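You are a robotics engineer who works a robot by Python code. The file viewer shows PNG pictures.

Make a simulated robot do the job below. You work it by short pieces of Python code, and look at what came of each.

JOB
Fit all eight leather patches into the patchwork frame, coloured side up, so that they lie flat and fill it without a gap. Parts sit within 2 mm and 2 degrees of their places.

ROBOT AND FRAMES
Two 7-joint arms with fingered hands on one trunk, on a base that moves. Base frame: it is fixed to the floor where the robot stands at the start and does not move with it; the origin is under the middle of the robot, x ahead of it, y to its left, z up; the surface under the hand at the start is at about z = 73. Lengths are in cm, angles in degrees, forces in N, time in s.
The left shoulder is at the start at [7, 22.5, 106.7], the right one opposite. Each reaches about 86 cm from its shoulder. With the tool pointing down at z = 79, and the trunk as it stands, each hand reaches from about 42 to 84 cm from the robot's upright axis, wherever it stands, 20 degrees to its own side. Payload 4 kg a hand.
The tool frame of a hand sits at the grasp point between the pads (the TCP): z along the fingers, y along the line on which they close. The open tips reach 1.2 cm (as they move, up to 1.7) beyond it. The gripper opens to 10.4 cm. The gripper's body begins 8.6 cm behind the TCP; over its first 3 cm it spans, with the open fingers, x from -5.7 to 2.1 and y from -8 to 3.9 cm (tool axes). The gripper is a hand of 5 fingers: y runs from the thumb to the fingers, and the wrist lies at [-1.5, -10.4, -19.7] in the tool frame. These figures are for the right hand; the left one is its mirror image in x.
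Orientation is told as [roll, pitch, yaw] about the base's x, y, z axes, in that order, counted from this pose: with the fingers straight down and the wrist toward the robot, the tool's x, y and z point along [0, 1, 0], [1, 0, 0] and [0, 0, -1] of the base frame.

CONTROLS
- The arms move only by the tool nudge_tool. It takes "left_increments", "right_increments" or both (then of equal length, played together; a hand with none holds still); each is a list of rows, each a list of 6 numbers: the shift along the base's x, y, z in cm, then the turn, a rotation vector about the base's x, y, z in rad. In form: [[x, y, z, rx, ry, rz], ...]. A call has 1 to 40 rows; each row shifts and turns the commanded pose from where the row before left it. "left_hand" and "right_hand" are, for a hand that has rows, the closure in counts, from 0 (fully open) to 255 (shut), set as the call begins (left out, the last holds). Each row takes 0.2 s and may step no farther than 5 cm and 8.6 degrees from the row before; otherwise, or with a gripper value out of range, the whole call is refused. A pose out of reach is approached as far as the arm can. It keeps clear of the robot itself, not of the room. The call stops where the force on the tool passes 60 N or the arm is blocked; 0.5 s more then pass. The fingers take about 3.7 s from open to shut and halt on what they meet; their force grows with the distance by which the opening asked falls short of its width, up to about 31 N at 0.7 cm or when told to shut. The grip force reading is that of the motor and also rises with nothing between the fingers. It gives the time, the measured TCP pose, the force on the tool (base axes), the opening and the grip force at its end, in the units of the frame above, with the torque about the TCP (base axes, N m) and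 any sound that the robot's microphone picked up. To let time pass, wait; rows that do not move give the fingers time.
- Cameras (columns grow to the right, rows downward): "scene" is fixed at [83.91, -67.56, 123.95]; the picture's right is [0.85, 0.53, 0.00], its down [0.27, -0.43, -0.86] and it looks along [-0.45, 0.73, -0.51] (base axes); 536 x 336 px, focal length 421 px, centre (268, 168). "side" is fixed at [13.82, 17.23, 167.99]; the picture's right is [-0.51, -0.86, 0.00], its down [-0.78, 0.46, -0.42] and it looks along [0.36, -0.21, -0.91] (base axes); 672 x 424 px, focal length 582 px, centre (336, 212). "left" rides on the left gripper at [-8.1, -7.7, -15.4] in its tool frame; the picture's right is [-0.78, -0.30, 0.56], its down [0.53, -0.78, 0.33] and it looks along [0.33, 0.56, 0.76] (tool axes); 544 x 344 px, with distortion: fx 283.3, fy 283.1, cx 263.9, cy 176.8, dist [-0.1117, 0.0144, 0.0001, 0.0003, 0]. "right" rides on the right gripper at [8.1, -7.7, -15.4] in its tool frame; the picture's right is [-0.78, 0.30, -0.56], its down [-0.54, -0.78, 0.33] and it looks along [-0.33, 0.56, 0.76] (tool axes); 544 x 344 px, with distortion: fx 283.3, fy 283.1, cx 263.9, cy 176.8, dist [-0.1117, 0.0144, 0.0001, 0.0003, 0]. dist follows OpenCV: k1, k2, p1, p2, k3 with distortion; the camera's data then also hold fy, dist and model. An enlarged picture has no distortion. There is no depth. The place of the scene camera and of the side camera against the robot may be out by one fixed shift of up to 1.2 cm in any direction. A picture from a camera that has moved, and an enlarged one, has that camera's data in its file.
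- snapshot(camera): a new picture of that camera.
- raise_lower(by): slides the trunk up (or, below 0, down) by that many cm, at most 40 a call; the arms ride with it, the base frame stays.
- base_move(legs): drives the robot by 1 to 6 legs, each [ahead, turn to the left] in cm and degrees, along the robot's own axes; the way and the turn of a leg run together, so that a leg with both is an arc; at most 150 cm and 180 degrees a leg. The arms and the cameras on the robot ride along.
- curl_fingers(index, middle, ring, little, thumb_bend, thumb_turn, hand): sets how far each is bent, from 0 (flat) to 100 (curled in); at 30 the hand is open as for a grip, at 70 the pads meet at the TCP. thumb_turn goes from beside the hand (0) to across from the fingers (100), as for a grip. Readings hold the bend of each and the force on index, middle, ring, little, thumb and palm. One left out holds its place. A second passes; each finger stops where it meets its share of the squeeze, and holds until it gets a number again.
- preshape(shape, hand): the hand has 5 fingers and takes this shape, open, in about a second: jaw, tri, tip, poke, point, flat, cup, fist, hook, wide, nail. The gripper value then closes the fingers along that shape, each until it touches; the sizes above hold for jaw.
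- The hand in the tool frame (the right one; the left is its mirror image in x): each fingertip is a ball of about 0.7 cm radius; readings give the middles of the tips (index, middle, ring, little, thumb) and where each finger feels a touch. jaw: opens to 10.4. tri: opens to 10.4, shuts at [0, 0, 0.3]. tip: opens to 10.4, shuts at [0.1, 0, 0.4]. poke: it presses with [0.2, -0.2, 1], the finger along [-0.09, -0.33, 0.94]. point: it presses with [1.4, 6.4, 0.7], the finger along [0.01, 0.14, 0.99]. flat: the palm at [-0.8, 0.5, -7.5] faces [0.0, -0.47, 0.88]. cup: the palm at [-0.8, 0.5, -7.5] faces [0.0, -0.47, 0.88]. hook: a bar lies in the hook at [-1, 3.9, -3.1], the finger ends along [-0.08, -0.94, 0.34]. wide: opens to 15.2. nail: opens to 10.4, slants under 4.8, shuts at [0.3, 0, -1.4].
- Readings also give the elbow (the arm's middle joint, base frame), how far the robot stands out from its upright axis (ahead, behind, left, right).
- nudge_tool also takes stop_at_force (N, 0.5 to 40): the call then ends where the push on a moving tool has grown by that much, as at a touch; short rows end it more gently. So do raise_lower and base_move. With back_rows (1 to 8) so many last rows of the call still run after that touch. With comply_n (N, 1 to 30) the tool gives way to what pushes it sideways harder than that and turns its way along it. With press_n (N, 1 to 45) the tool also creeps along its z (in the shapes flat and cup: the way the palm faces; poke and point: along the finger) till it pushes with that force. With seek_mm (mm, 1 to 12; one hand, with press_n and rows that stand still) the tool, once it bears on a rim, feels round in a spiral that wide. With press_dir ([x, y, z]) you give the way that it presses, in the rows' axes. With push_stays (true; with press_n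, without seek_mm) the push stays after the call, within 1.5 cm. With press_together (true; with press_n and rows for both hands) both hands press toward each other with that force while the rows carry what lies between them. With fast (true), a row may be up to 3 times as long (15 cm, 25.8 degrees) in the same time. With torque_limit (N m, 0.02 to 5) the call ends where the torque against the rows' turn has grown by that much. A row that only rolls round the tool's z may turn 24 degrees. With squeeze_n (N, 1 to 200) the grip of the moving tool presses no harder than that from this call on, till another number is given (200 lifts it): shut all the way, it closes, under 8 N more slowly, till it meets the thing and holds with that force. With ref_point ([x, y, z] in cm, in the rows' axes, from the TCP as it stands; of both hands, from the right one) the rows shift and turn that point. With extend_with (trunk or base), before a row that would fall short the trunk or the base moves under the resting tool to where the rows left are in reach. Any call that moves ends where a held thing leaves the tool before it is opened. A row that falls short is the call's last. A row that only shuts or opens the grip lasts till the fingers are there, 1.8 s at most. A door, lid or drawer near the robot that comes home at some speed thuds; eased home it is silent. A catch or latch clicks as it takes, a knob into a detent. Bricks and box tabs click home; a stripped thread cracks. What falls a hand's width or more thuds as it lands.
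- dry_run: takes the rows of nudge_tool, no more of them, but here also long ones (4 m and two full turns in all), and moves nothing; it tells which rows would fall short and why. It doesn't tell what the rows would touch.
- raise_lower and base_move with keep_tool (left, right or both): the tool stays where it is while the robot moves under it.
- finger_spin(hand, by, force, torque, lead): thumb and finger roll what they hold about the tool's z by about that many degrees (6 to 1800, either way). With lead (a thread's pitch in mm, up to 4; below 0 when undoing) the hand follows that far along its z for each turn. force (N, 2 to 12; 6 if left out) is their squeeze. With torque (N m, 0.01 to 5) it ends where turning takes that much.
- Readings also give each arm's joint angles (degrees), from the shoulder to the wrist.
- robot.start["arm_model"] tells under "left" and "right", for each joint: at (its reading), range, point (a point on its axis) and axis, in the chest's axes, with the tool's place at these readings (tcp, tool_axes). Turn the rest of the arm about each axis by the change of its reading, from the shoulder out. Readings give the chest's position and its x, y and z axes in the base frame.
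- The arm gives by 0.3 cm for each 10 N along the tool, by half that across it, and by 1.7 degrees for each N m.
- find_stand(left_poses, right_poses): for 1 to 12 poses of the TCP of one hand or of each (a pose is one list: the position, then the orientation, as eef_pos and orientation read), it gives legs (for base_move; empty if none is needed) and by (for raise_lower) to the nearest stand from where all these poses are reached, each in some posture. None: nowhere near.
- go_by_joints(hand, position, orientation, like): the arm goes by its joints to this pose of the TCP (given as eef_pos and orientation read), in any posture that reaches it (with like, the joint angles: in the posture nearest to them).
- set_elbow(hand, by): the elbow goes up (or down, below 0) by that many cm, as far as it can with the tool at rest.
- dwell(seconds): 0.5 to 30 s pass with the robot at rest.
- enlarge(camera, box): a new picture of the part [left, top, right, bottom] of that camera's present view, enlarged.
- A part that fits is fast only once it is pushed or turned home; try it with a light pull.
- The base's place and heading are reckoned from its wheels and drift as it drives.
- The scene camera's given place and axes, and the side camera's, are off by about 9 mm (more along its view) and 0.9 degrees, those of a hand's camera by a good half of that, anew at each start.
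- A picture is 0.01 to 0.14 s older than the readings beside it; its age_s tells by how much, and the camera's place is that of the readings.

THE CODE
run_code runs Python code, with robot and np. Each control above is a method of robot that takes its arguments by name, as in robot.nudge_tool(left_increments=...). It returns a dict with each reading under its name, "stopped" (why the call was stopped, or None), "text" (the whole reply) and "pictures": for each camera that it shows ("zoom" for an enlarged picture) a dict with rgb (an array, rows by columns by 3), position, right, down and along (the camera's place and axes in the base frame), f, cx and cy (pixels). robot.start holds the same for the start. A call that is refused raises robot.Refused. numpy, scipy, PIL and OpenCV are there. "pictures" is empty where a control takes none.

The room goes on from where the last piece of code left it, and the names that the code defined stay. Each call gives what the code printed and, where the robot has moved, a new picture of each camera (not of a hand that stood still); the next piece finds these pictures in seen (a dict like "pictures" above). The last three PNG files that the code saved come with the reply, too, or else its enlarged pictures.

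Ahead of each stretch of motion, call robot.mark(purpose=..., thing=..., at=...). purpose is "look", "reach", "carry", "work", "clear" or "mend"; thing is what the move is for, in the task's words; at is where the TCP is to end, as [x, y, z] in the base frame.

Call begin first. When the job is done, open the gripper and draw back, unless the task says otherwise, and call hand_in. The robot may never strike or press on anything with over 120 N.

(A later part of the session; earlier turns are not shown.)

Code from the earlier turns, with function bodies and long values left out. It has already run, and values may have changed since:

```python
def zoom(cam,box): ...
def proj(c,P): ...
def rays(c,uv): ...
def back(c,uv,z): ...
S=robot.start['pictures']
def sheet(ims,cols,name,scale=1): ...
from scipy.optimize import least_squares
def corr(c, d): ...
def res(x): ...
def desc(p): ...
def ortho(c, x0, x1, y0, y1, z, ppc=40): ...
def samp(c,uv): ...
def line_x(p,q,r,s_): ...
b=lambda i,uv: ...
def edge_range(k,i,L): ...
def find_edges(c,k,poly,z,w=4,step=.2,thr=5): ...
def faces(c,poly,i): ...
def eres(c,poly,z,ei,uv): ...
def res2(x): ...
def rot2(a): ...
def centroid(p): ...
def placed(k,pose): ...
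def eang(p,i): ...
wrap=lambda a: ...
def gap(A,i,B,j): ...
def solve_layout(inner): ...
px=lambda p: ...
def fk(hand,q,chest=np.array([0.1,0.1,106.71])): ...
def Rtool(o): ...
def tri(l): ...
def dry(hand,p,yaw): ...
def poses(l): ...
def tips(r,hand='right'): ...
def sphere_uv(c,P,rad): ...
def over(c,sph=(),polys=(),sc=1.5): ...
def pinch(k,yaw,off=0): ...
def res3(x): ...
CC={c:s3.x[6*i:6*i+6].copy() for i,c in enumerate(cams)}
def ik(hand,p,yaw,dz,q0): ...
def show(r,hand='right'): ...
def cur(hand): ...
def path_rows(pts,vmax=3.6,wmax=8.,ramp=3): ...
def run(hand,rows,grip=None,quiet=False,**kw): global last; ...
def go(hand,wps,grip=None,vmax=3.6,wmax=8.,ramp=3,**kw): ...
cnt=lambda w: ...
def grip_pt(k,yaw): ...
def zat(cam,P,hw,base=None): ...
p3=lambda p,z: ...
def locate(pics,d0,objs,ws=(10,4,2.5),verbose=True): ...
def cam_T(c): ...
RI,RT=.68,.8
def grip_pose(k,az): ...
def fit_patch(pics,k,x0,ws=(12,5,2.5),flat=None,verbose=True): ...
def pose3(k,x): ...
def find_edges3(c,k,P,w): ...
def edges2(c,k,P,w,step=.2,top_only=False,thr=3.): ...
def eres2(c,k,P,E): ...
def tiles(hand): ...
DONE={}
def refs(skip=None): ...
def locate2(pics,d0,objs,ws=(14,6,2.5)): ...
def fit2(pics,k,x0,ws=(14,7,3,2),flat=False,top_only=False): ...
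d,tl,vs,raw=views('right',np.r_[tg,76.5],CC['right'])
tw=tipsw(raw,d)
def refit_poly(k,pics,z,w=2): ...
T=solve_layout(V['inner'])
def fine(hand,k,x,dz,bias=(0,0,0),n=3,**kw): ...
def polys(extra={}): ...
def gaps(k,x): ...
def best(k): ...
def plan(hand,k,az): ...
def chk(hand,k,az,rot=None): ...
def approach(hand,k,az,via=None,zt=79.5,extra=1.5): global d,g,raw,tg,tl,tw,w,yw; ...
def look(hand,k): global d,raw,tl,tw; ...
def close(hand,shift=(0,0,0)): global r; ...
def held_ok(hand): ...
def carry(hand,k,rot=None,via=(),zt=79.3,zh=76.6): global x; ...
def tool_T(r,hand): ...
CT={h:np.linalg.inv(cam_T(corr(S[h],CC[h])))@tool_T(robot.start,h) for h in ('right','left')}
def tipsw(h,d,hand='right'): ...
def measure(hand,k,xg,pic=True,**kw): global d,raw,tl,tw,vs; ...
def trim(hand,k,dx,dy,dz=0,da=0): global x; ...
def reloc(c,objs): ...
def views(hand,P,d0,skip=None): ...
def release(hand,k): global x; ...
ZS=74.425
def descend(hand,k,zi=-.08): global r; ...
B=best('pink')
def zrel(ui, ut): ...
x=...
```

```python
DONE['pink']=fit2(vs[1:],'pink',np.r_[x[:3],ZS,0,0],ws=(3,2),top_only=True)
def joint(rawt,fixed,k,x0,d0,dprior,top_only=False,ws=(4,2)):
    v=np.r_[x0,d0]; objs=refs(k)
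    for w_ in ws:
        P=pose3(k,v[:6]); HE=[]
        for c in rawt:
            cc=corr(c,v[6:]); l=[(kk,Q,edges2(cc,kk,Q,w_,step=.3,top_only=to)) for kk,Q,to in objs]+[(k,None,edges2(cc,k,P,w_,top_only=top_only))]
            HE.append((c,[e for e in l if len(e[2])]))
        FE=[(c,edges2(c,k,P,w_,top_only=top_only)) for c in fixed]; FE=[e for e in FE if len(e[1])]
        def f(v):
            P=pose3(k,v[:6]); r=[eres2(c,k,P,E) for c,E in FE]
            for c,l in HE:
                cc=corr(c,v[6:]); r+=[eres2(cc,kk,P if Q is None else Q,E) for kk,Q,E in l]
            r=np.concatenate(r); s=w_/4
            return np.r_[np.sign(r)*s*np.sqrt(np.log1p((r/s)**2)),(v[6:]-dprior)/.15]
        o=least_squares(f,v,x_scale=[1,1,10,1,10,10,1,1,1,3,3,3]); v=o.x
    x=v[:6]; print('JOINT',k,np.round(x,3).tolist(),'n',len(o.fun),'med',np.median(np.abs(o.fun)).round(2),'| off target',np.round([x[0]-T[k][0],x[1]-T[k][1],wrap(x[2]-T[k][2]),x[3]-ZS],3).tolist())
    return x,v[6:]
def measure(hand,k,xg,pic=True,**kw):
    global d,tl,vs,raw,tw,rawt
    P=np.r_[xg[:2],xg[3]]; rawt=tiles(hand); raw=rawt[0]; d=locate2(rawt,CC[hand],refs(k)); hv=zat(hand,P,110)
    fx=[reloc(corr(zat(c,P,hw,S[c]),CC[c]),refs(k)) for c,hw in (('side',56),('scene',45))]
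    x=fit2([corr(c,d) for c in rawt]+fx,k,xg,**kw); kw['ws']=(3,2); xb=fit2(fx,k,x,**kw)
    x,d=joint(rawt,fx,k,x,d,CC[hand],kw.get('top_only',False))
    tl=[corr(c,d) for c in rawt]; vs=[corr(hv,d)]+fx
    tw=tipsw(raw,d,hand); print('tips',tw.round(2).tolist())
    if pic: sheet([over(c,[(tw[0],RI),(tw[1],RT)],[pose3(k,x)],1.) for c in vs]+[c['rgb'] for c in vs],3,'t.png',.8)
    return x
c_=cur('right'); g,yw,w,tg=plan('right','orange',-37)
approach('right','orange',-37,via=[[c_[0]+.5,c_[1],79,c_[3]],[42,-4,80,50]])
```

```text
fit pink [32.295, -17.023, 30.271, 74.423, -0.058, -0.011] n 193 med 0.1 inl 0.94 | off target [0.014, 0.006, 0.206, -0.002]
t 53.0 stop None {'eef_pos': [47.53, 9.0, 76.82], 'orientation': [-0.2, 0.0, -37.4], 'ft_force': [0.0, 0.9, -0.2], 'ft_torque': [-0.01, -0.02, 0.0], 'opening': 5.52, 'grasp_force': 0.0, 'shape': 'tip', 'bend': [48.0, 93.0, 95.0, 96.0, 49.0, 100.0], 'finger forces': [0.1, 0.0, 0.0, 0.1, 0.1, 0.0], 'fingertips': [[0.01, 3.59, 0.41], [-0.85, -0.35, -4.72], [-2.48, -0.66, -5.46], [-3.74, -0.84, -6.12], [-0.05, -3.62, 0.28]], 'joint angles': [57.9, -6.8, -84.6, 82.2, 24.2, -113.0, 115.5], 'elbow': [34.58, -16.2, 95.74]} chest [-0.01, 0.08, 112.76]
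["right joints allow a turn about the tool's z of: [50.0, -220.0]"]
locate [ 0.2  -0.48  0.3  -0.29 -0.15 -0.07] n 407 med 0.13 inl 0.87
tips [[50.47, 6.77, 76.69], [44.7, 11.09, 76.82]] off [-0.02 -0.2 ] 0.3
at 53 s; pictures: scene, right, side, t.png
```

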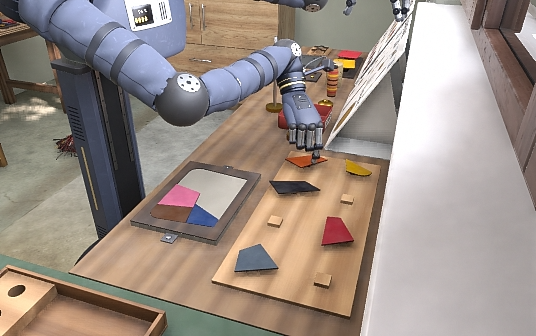

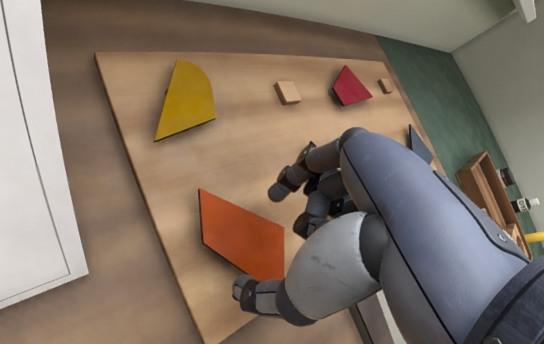

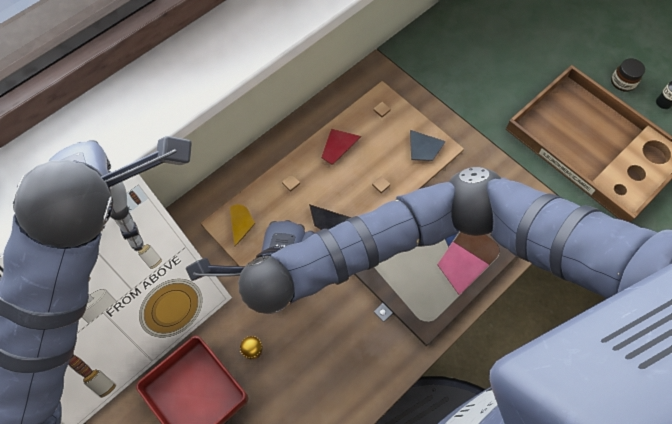

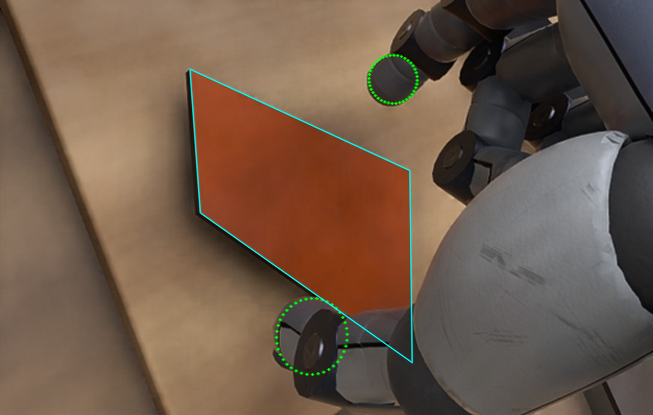

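```python
ok=descend('right','orange'); print(ok)
if ok:
    carry('right','orange',zh=76.45)
    B=best('orange'); print(B,gaps('orange',T['orange']+B),zrel(ZS-.3,ZS))
```

```text
locate [ 0.14 -0.52  0.26 -0.19 -0.22 -0.04] n 341 med 0.11 inl 0.94
tips [[50.5, 6.94, 74.97], [44.77, 11.3, 75.07]] off [ 0.03 -0.02] -0.15
{'eef_pos': [47.49, 9.25, 75.25], 'opening': 3.61, 'finger forces': [3.9, 0.0, 0.0, 0.0, 3.9, 0.1], 'touch': [[-0.03, 2.02, 0.36], None, None, None, [0.04, -2.03, 0.31]]} [0.07, 2.54, 0.42] [0.0, -2.72, 0.3]
True
t 60.0 stop None {'eef_pos': [39.34, -15.94, 76.35], 'orientation': [0.2, -0.2, 82.2], 'ft_force': [-0.1, -0.6, -0.5], 'ft_torque': [-0.02, 0.02, -0.03], 'opening': 3.54, 'grasp_force': 4.1, 'shape': 'tip', 'bend': [56.0, 98.0, 100.0, 100.0, 55.0, 100.0], 'finger forces': [4.1, 0.1, 0.0, 0.0, 4.0, 0.0], 'fingertips': [[0.0, 2.58, 0.46], [-0.9, -0.41, -5.51], [-2.53, -0.58, -6.23], [-3.69, -0.68, -6.72], [0.0, -2.72, 0.3]], 'touch': [[0.01, 1.97, 0.41], None, None, None, [0.04, -2.09, 0.35]], 'joint angles': [89.1, 58.4, -122.2, 117.3, 97.9, -27.9, -37.5], 'elbow': [25.68, -49.77, 111.45]} chest [0.09, 0.04, 112.89]
["right joints allow a turn about the tool's z of: [0.0, -180.0]"]
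locate [-0.1  -0.48  0.23 -0.2  -0.04 -0.01] n 619 med 0.13 inl 0.95
reloc px [-0.25 -0.24] 236; reloc px [-0.    0.21] 514; fit orange [39.604, -16.047, 119.351, 76.179, -0.901, 0.088] n 335 med 0.28 inl 0.85 | off target [0.201, -0.098, -0.664, 1.754]
fit orange [39.605, -16.033, 119.293, 76.203, -0.608, 0.372] n 220 med 0.11 inl 0.93 | off target [0.202, -0.085, -0.722, 1.778]
JOINT orange [39.603, -16.045, 119.349, 76.182, -0.86, 0.119] n 948 med 0.16 | off target [0.2, -0.096, -0.666, 1.757]
tips [[39.8, -13.29, 76.07], [39.08, -18.54, 76.21]]
[2.62115657e-05 3.06019493e-02 2.39104800e-01] [('frame0', [0.068, 0.044]), ('grey?', [0.027, 0.049]), ('black?', [0.049, 0.058]), ('navy', [0.042, 0.077]), ('pink', [0.062, 0.056])] -0.82790884676659
at 60 s; pictures: scene, right, side, t.png
```

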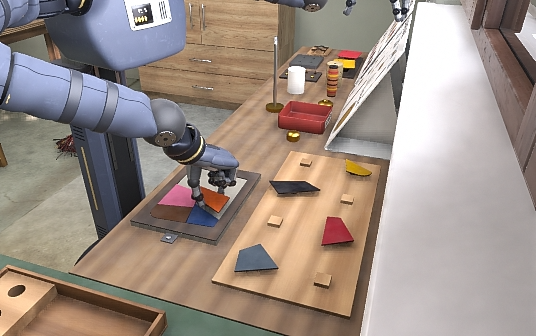

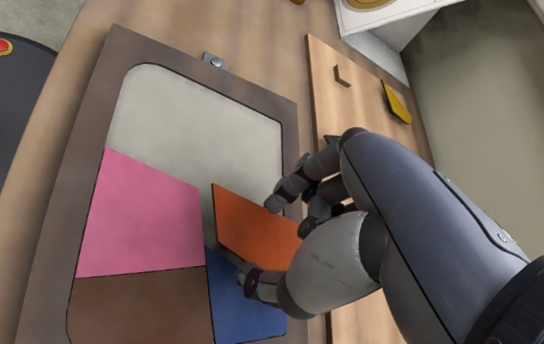

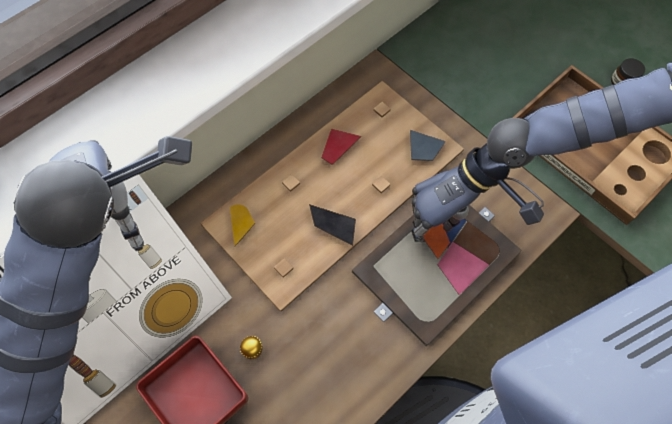

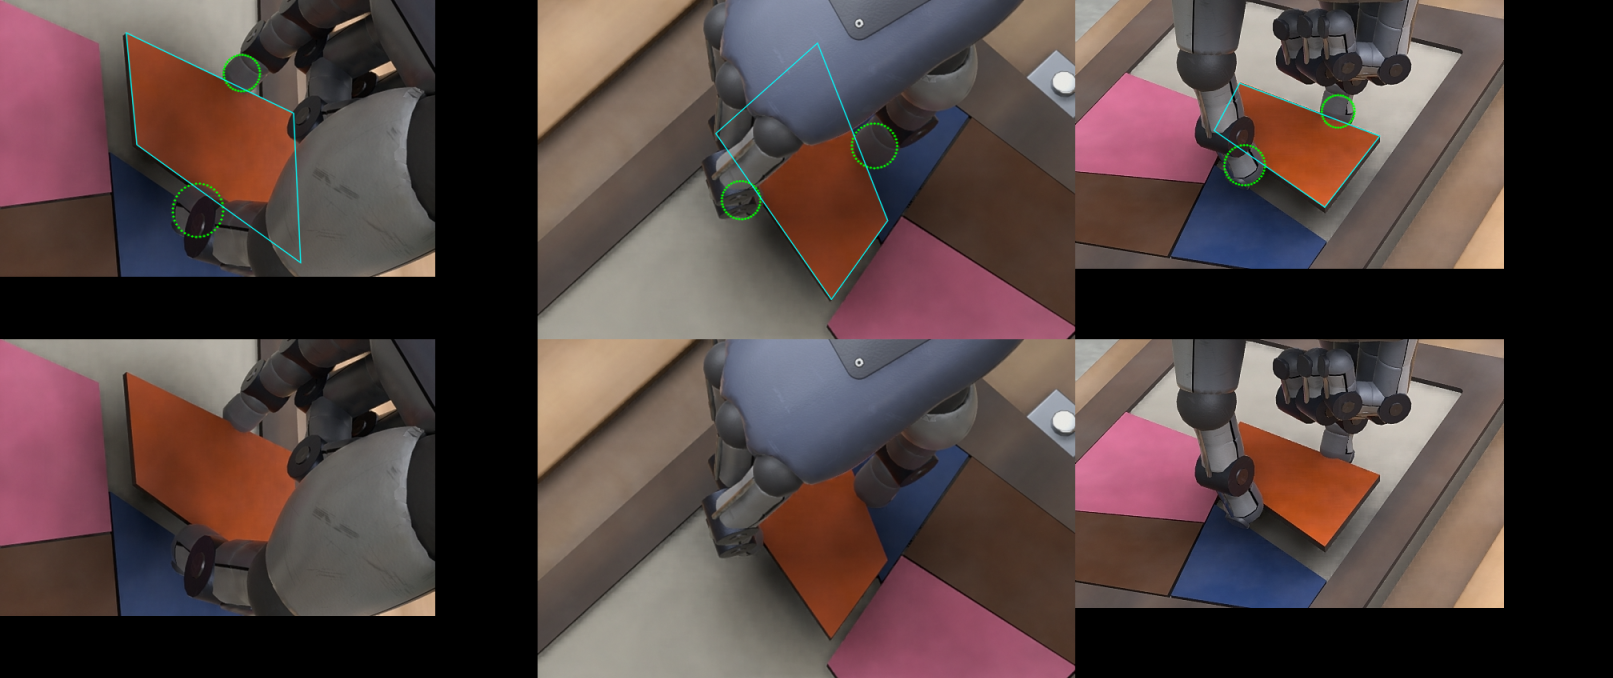

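```python
B=B+[-.015,.015,0]
xg=fine('right','orange',x,-.72,bias=B); x=measure('right','orange',xg); print(B,gaps('orange',x))
```

```text
step [-0.217  0.137] -0.72 0.91
60.8 [39.09, -15.65, 75.75] [0.0, 0.1, 83.0] [4.1, 0.0, 0.0, 0.0, 4.1, 0.0] [[-0.09, 1.98, 0.39], None, None, None, [0.02, -2.14, 0.32]] [0.4, 0.6, -0.2]
locate [ 0.02 -0.3   0.21 -0.26 -0.05 -0.21] n 626 med 0.14 inl 0.94
reloc px [-0.25 -0.25] 226; reloc px [0.04 0.23] 533; fit orange [39.369, -15.855, 120.221, 75.505, -1.109, 0.159] n 334 med 0.22 inl 0.92 | off target [-0.034, 0.094, 0.207, 1.08]
fit orange [39.374, -15.848, 120.186, 75.518, -0.888, 0.237] n 221 med 0.11 inl 0.93 | off target [-0.029, 0.1, 0.172, 1.093]
JOINT orange [39.369, -15.853, 120.224, 75.506, -1.078, 0.169] n 950 med 0.15 | off target [-0.034, 0.095, 0.209, 1.081]
tips [[39.53, -13.09, 75.37], [38.89, -18.35, 75.54]]
[-0.01497379  0.04560195  0.2391048 ] [('frame0', [0.087, 0.066]), ('grey?', [-0.036, -0.018]), ('black?', [-0.017, -0.01]), ('navy', [0.094, 0.133]), ('pink', [0.057, 0.052])]
at 61 s; pictures: scene, right, side, t.png
```

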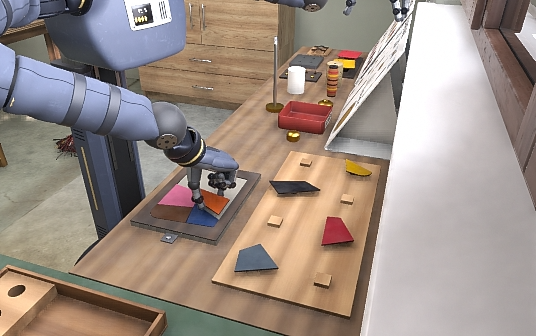

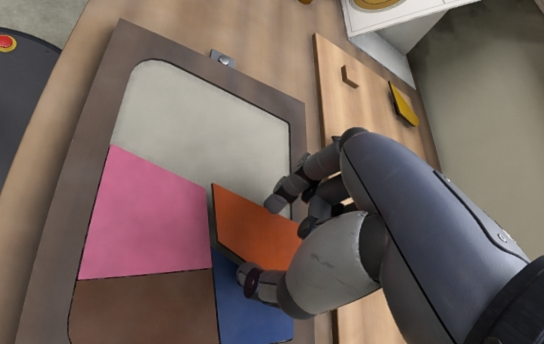

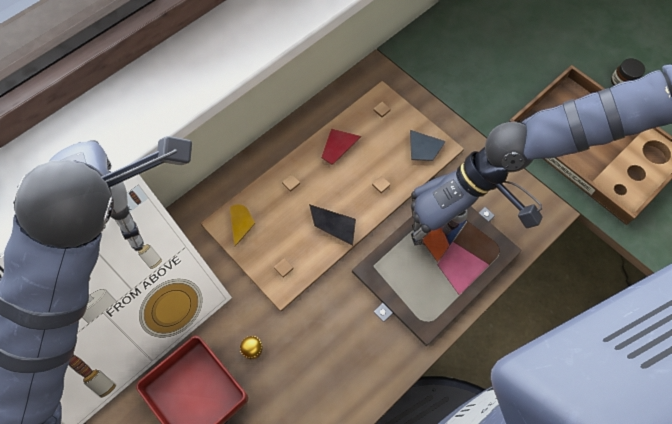

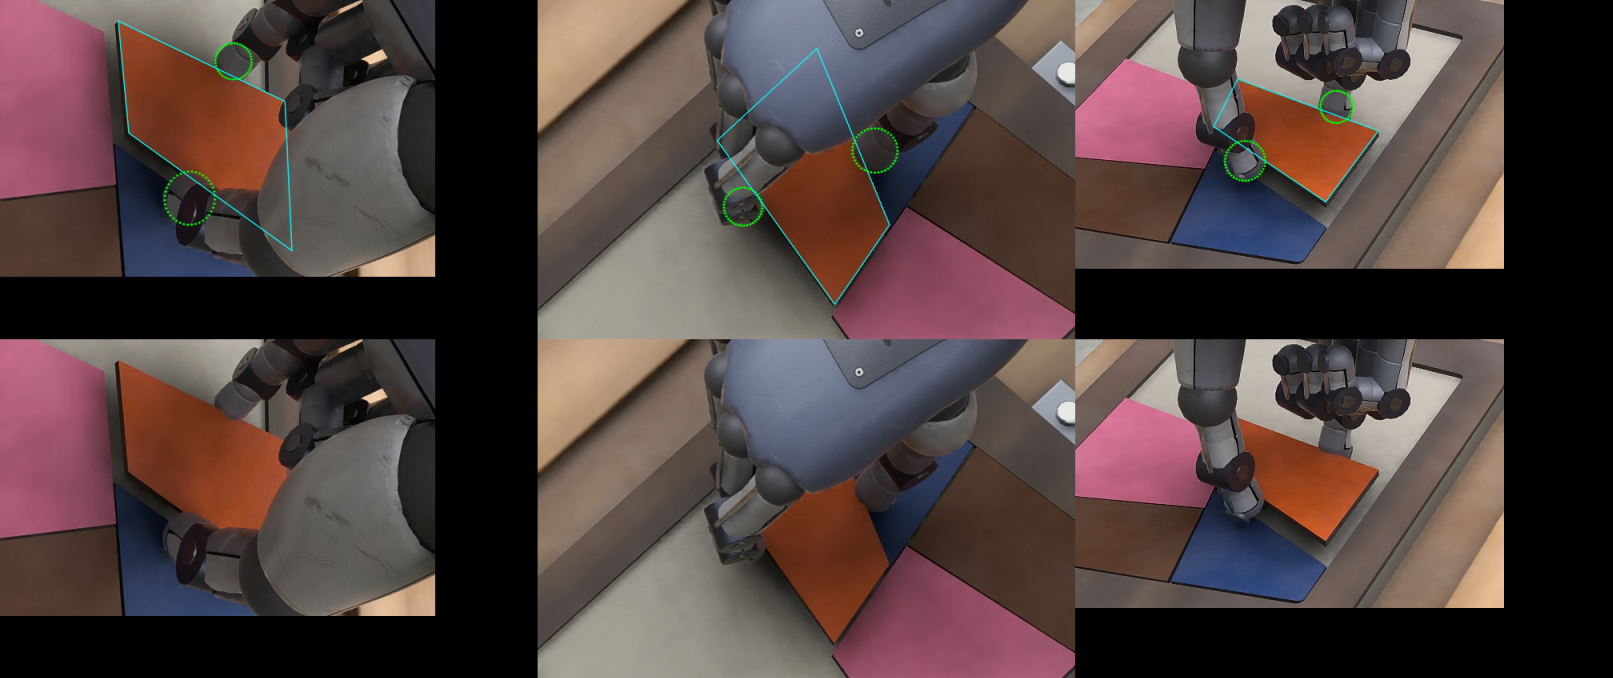

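```python
trim('right','orange',.01,-.04,-.08)
```

```text
61.5 [39.01, -15.76, 75.59] [88.0, 57.7, -122.5, 116.9, 96.7, -27.2, -37.5] [4.0, 0.0, 0.0, 0.1, 4.1, 0.0]
locate [ 0.06 -0.33  0.19 -0.27 -0.13 -0.07] n 631 med 0.14 inl 0.93
reloc px [-0.23 -0.22] 232; reloc px [0.04 0.22] 515; fit orange [39.329, -15.883, 120.138, 75.347, -0.898, 0.227] n 339 med 0.12 inl 0.91 | off target [-0.075, 0.066, 0.123, 0.922]
fit orange [39.325, -15.882, 120.179, 75.344, -0.883, 0.219] n 220 med 0.09 inl 0.93 | off target [-0.078, 0.067, 0.164, 0.919]
JOINT orange [39.329, -15.883, 120.139, 75.347, -0.898, 0.224] n 960 med 0.13 | off target [-0.075, 0.065, 0.124, 0.922]
tips [[39.5, -13.12, 75.23], [38.85, -18.39, 75.4]]
[('frame0', [0.131, 0.117]), ('grey?', [-0.002, 0.009]), ('black?', [0.009, 0.013]), ('navy', [0.049, 0.098]), ('pink', [0.008, 0.009])]
at 61 s; pictures: scene, side, t.png
```

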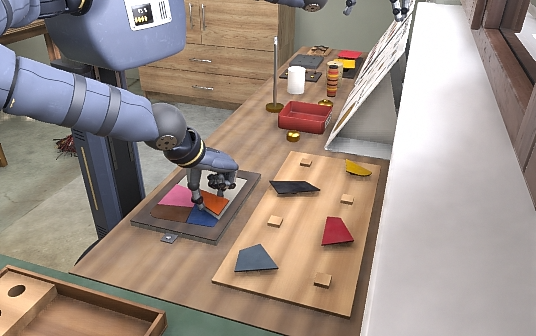

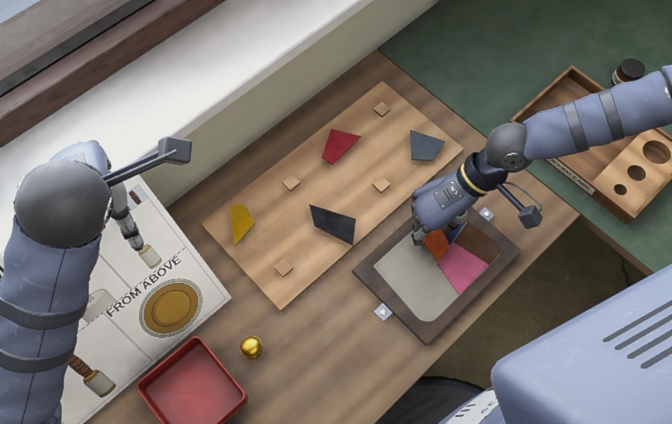

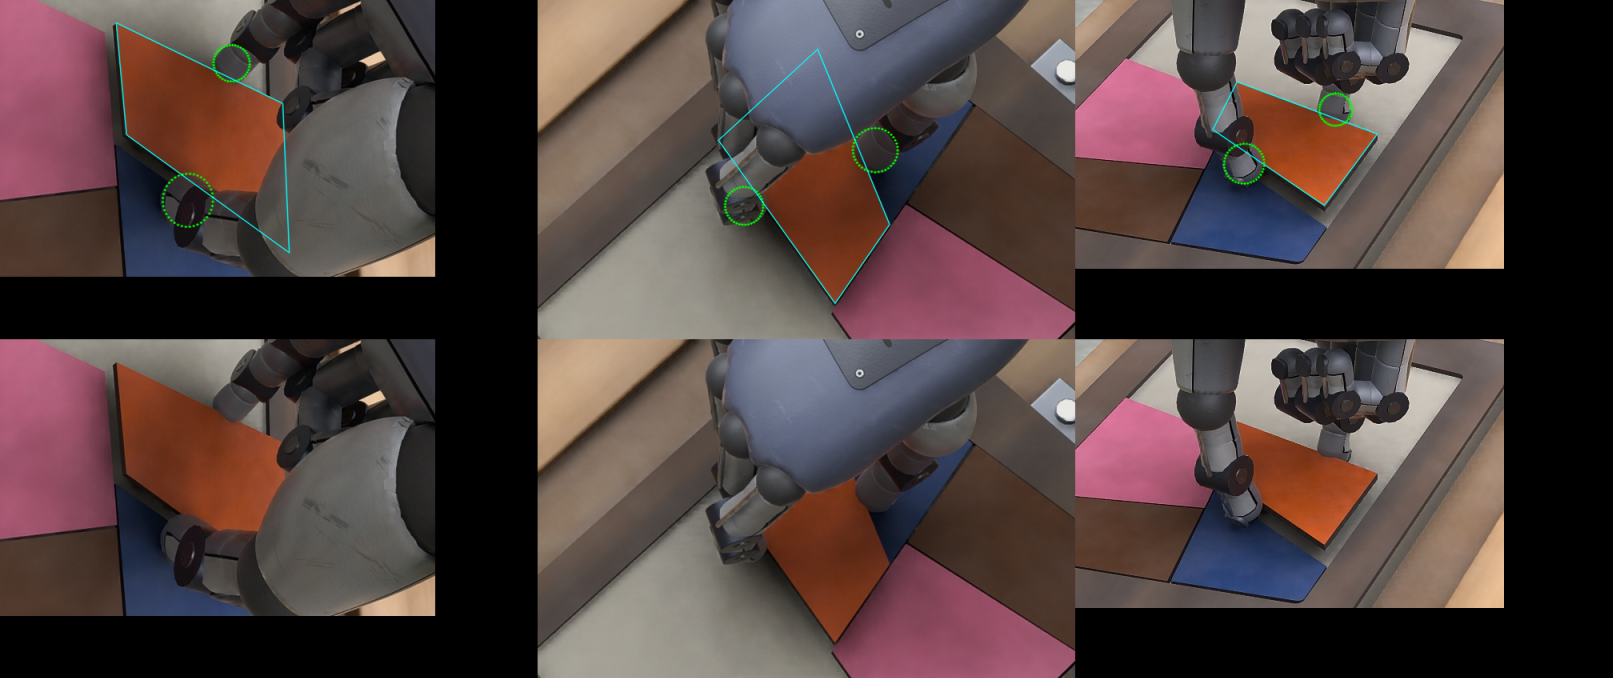

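```python
def mingap(k,x): return min(min(v) for n,v in gaps(k,x) if not n.endswith('?'))
trim('right','orange',.05,-.01,0)
if mingap('orange',x)>.025 and x[1]-T['orange'][1]<.08:
    release('right','orange')
    for k in DONE: fit2(tl+vs[1:],k,DONE[k],ws=(4,3,2),top_only=True)
```

```text
62.0 [39.07, -15.83, 75.52] [88.0, 57.8, -122.4, 116.8, 97.0, -27.3, -37.9] [4.1, 0.0, 0.0, 0.0, 4.1, 0.0]
locate [ 0.13 -0.45  0.25 -0.22 -0.14 -0.15] n 635 med 0.15 inl 0.94
reloc px [-0.23 -0.22] 233; reloc px [0.04 0.18] 526; fit orange [39.382, -15.966, 120.169, 75.36, -1.249, -0.114] n 333 med 0.25 inl 0.83 | off target [-0.021, -0.017, 0.154, 0.935]
fit orange [39.369, -15.946, 120.239, 75.372, -0.917, 0.223] n 217 med 0.11 inl 0.94 | off target [-0.034, 0.002, 0.225, 0.947]
JOINT orange [39.382, -15.964, 120.183, 75.362, -1.182, -0.101] n 961 med 0.16 | off target [-0.021, -0.016, 0.168, 0.937]
tips [[39.54, -13.22, 75.25], [38.9, -18.48, 75.41]]
[('frame0', [0.098, 0.08]), ('grey?', [0.077, 0.092]), ('black?', [0.092, 0.098]), ('navy', [-0.014, 0.03]), ('pink', [0.024, 0.023])]
at 62 s; pictures: scene, side, t.png
```

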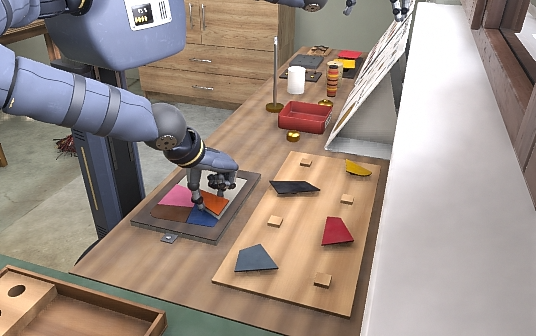

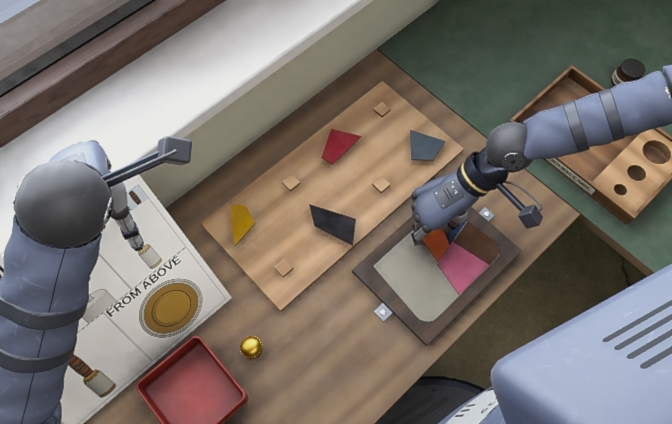

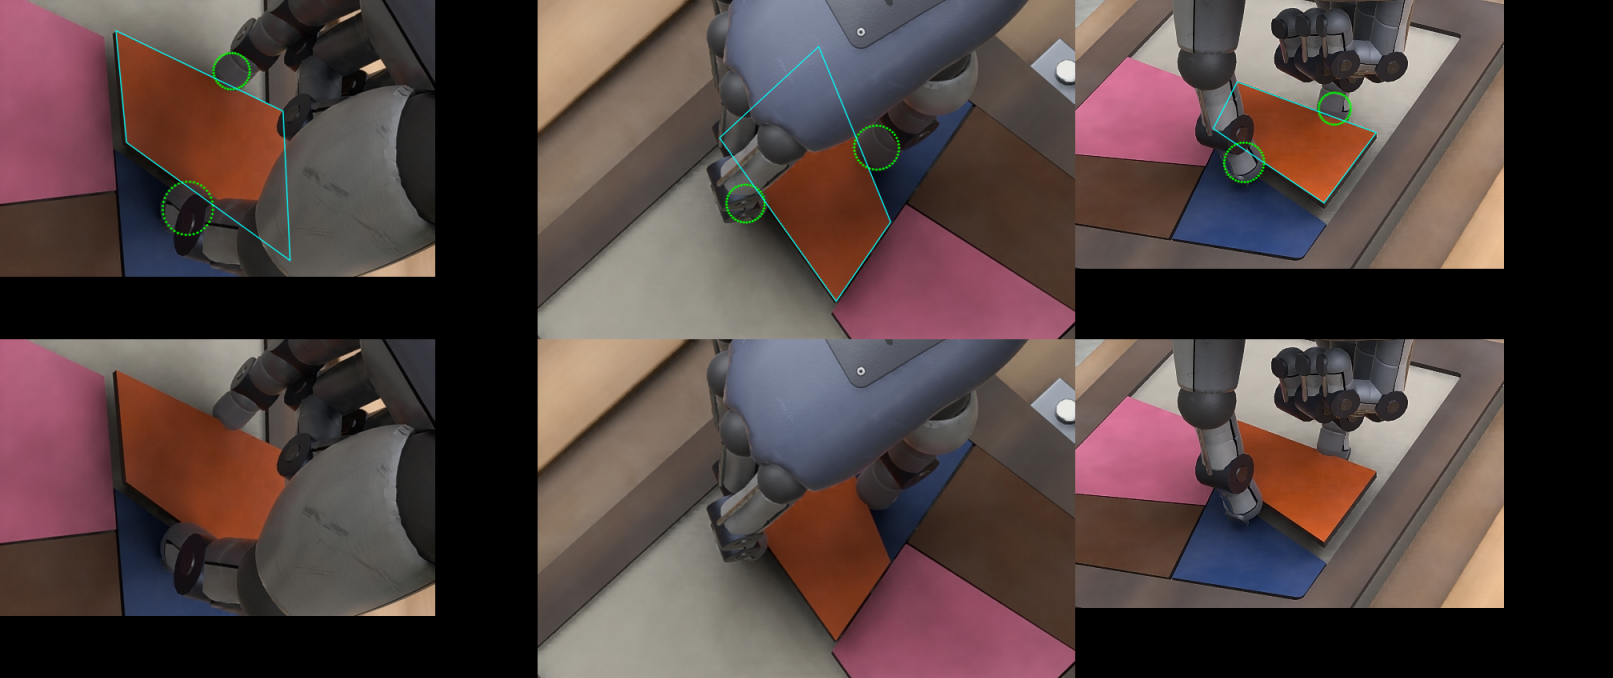

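```python
last=robot.dwell(seconds=.5); print(last['right_joint angles'])
x=measure('right','orange',x,pic=False); print(gaps('orange',x)); sheet([vs[0]['rgb']],1,'t.png',.5)
```

```text
[88.0, 57.8, -122.4, 116.8, 97.0, -27.3, -37.9]
locate [ 0.14 -0.46  0.25 -0.22 -0.14 -0.15] n 640 med 0.15 inl 0.95
reloc px [-0.27 -0.22] 234; reloc px [0.02 0.17] 517; fit orange [39.43, -15.991, 121.392, 75.351, -0.983, -0.233] n 337 med 0.13 inl 0.91 | off target [0.027, -0.043, 1.377, 0.926]
fit orange [39.427, -15.989, 121.381, 75.352, -0.997, -0.136] n 227 med 0.13 inl 0.91 | off target [0.024, -0.041, 1.366, 0.927]
JOINT orange [39.43, -15.991, 121.392, 75.351, -0.979, -0.229] n 965 med 0.13 | off target [0.027, -0.043, 1.377, 0.926]
tips [[39.54, -13.22, 75.24], [38.97, -18.46, 75.36]]
[('frame0', [0.089, -0.041]), ('grey?', [0.046, 0.163]), ('black?', [0.165, 0.223]), ('navy', [0.067, -0.042]), ('pink', [0.057, -0.023])]
at 63 s; pictures: scene, side, t.png
```

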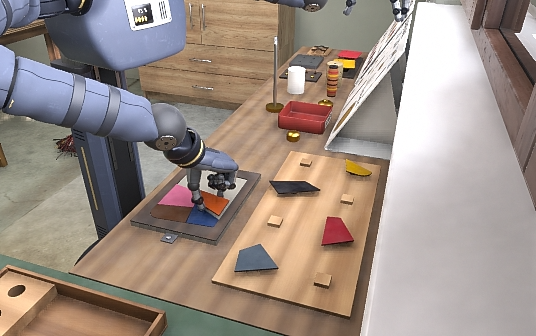

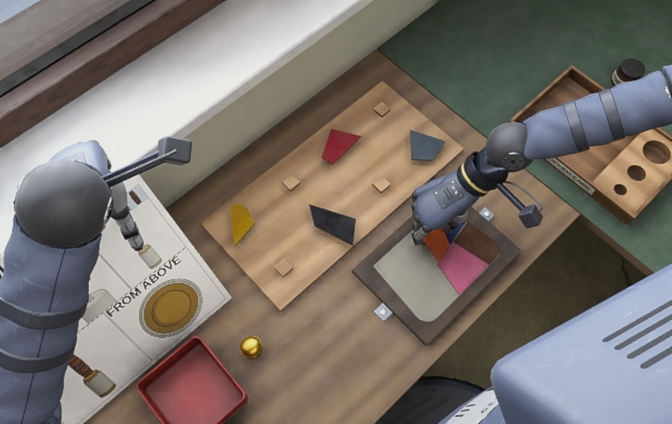

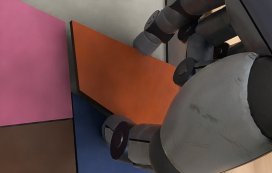

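```python
print(last['right_fingertips'],last['right_touch'],last['right_finger forces'])
xg=fine('right','orange',x,0,bias=B,n=2); x=measure('right','orange',xg); print(gaps('orange',x)); print(last['right_fingertips'],last['right_joint angles'])
```

```text
[[0.0, 2.58, 0.46], [-0.9, -0.41, -5.51], [-2.53, -0.58, -6.23], [-3.69, -0.68, -6.72], [-0.07, -2.69, 0.34]] [[-0.14, 2.01, 0.39], None, None, None, [-0.06, -2.19, 0.27]] [4.0, 0.1, 0.0, 0.0, 4.0, 0.0]
step [-0.038  0.095] 0 -1.14
63.2 [39.21, -15.62, 75.68] [0.0, 0.0, 82.1] [4.1, 0.0, 0.0, 0.1, 4.0, 0.0] [[-0.06, 1.98, 0.4], None, None, None, [-0.11, -2.22, 0.22]] [0.2, 0.2, 0.8]
locate [ 0.14 -0.43  0.23 -0.27 -0.07 -0.19] n 579 med 0.13 inl 0.95
reloc px [-0.21 -0.24] 231; reloc px [0.03 0.17] 529; fit orange [39.508, -15.867, 120.849, 75.447, -1.075, -0.067] n 342 med 0.14 inl 0.88 | off target [0.105, 0.082, 0.834, 1.022]
fit orange [39.493, -15.86, 121.042, 75.439, -1.057, 0.042] n 222 med 0.17 inl 0.94 | off target [0.089, 0.089, 1.028, 1.014]
JOINT orange [39.508, -15.866, 120.857, 75.447, -1.078, -0.057] n 918 med 0.12 | off target [0.105, 0.082, 0.842, 1.022]
tips [[39.66, -13.1, 75.33], [39.01, -18.33, 75.46]]
[('frame0', [-0.029, -0.109]), ('grey?', [-0.052, 0.021]), ('black?', [0.022, 0.055]), ('navy', [0.164, 0.123]), ('pink', [0.178, 0.133])]
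[[0.0, 2.58, 0.46], [-0.9, -0.41, -5.51], [-2.53, -0.58, -6.23], [-3.69, -0.68, -6.72], [-0.07, -2.69, 0.34]] [88.2, 57.7, -122.6, 117.0, 95.8, -26.9, -35.9]
at 63 s; pictures: scene, side, t.png
```

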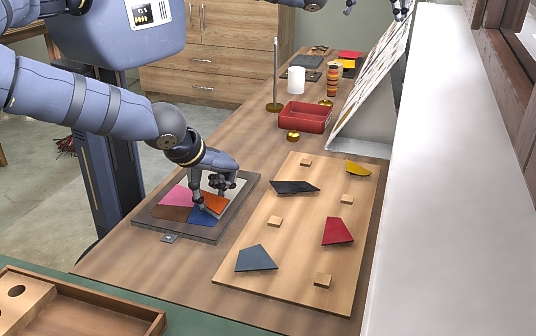

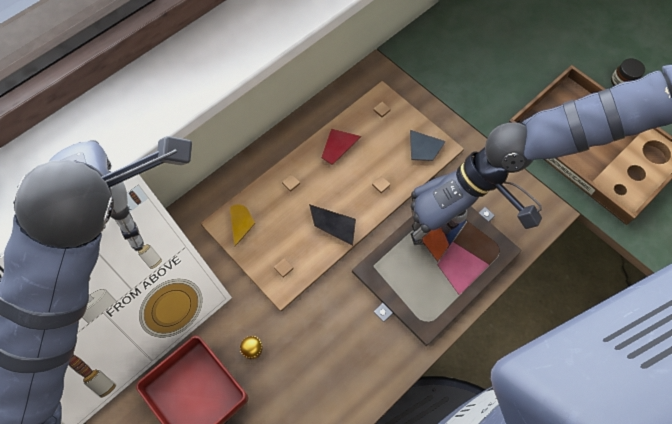

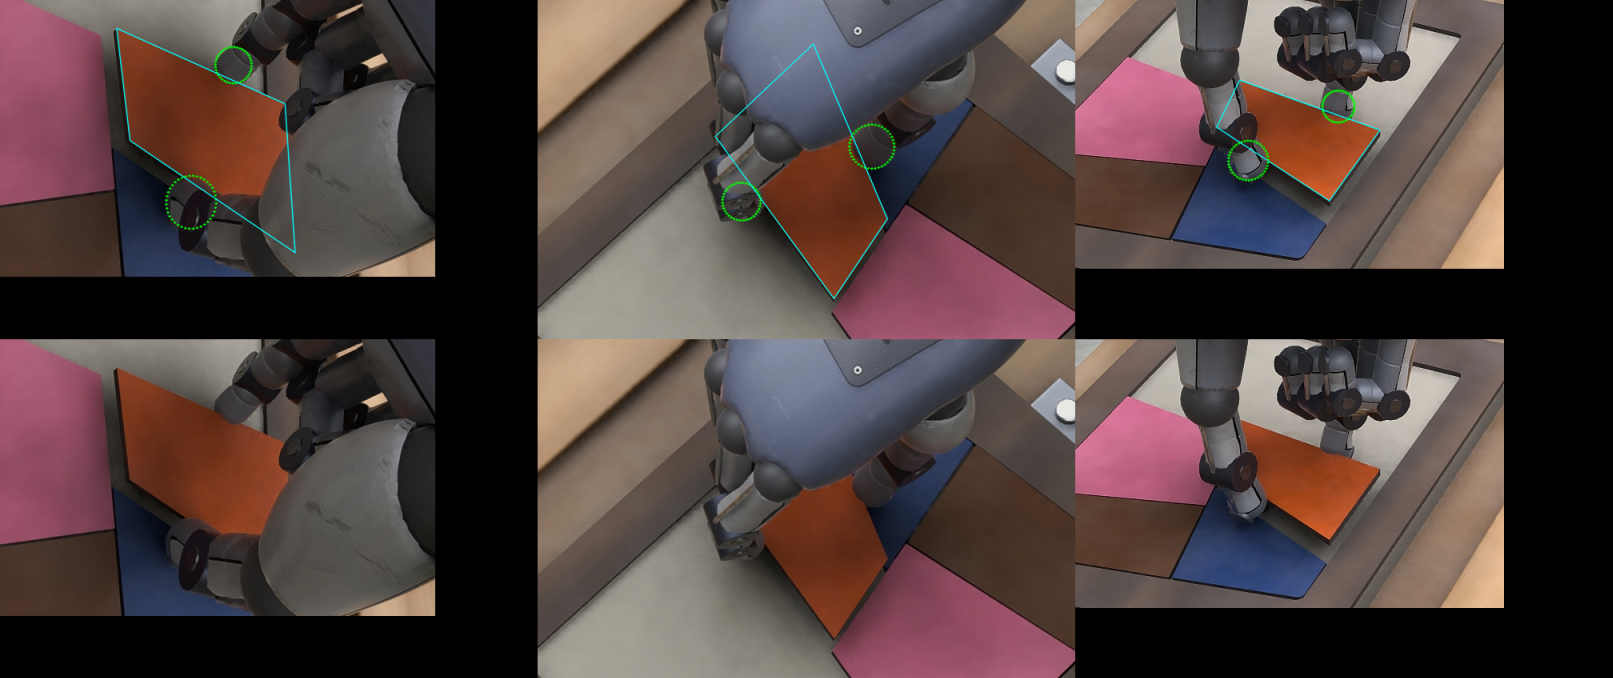

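```python
def inhand(hand,k):
    xa=fit2(tl,k,x,ws=(3,2)); M=cam_T(corr(raw,d))@CT[hand]
    p=np.linalg.inv(M)@np.r_[xa[:2],xa[3],1]; hy=np.degrees(np.arctan2(M[1,1],M[0,1]))
    print('INHAND',p[:3].round(3),round(wrap(xa[2]-hy),2),'hand',M[:3,3].round(3),round(hy,2))
inhand('right','orange')
def trim(hand,k,dx,dy,dz=0,da=0,**kw):
    global x
    r=run(hand,[[float(dx*s_),float(dy*s_),float(dz*s_),0.,0.,float(np.radians(da)*s_)] for s_ in (.6,.4)],quiet=True,**kw); print(r['t'],r[hand+'_eef_pos'],r[hand+'_joint angles'],r[hand+'_finger forces'])
    x=measure(hand,k,x+[dx,dy,da,dz,0,0]); inhand(hand,k); print(gaps(k,x))
trim('right','orange',-.08,-.02,-.05,-.3,squeeze_n=2)
```

```text
fit orange [39.526, -15.858, 120.59, 75.419, -0.838, -0.503] n 125 med 0.06 inl 0.89 | off target [0.122, 0.091, 0.575, 0.994]
INHAND [-0.244 -0.168  0.378] 38.43 hand [ 39.305 -15.658  75.796] 82.16
64.0 [39.06, -15.82, 75.58] [88.1, 57.9, -122.7, 117.1, 95.6, -26.8, -35.9] [2.9, 0.1, 0.1, 0.0, 3.1, 0.0]
locate [-0.02 -0.51  0.16 -0.24 -0.23 -0.11] n 657 med 0.14 inl 0.93
reloc px [-0.22 -0.29] 229; reloc px [-0.    0.23] 513; fit orange [39.347, -15.985, 120.017, 75.342, -0.266, 0.288] n 325 med 0.16 inl 0.94 | off target [-0.056, -0.036, 0.002, 0.917]
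fit orange [39.349, -15.986, 120.097, 75.338, -0.184, 0.161] n 219 med 0.1 inl 0.93 | off target [-0.054, -0.038, 0.083, 0.913]
JOINT orange [39.347, -15.985, 120.018, 75.342, -0.276, 0.282] n 972 med 0.13 | off target [-0.056, -0.037, 0.004, 0.917]
tips [[39.54, -13.23, 75.21], [38.81, -18.52, 75.36]]
fit orange [39.356, -15.979, 119.585, 75.323, -0.192, -0.293] n 118 med 0.06 inl 0.96 | off target [-0.047, -0.03, -0.43, 0.898]
INHAND [-0.197 -0.169  0.354] 37.49 hand [ 39.183 -15.783  75.676] 82.09
[('frame0', [0.132, 0.129]), ('grey?', [0.106, 0.107]), ('black?', [0.107, 0.106]), ('navy', [-0.055, 0.009]), ('pink', [-0.015, -0.007])]
at 64 s; pictures: scene, side, t.png
```

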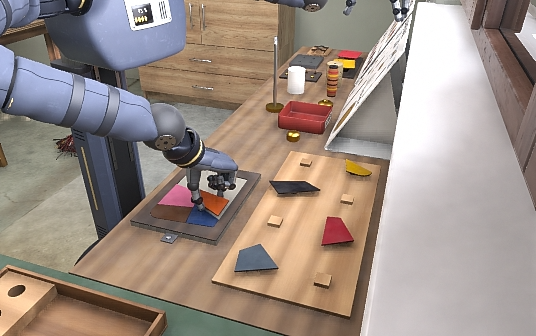

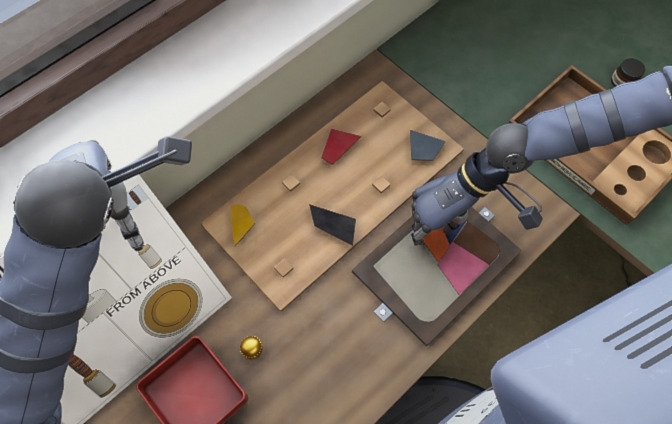

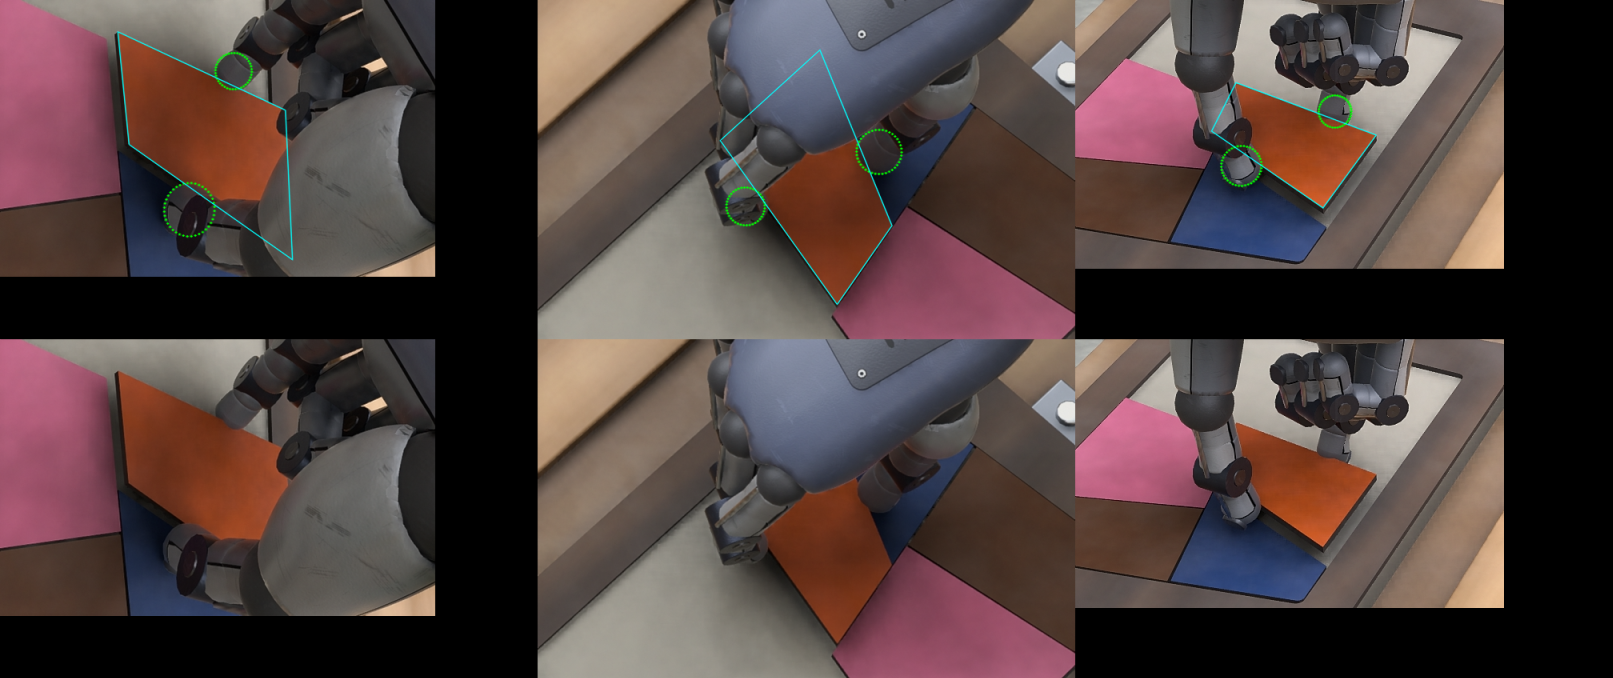

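```python
trim('right','orange',.04,.03,0,0)
if mingap('orange',x)>.02 and x[1]-T['orange'][1]<.08:
    release('right','orange')
    for k in DONE: fit2(tl+vs[1:],k,DONE[k],ws=(4,3,2),top_only=True)
```

```text
64.6 [39.07, -15.62, 75.61] [88.2, 57.9, -122.7, 117.3, 95.4, -26.8, -35.6] [2.4, 0.0, 0.0, 0.1, 2.4, 0.1]
locate [ 0.09 -0.47  0.23 -0.23 -0.15 -0.26] n 644 med 0.15 inl 0.9
reloc px [-0.19 -0.29] 228; reloc px [0.05 0.24] 518; fit orange [39.282, -15.901, 119.982, 75.381, -1.022, 0.491] n 334 med 0.14 inl 0.92 | off target [-0.121, 0.048, -0.033, 0.956]
fit orange [39.284, -15.902, 119.965, 75.385, -1.091, 0.591] n 224 med 0.1 inl 0.9 | off target [-0.12, 0.047, -0.05, 0.96]
JOINT orange [39.282, -15.901, 119.98, 75.381, -1.031, 0.491] n 972 med 0.13 | off target [-0.121, 0.047, -0.035, 0.956]
tips [[39.51, -13.15, 75.28], [38.78, -18.44, 75.43]]
fit orange [39.286, -15.897, 119.807, 75.371, -1.004, 0.196] n 117 med 0.08 inl 0.97 | off target [-0.117, 0.052, -0.207, 0.946]
INHAND [-0.16  -0.173  0.373] 37.72 hand [ 39.15  -15.703  75.743] 82.08
[('frame0', [0.176, 0.177]), ('grey?', [0.024, 0.021]), ('black?', [0.021, 0.018]), ('navy', [0.008, 0.076]), ('pink', [-0.042, -0.031])]
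at 65 s; pictures: scene, side, t.png
```

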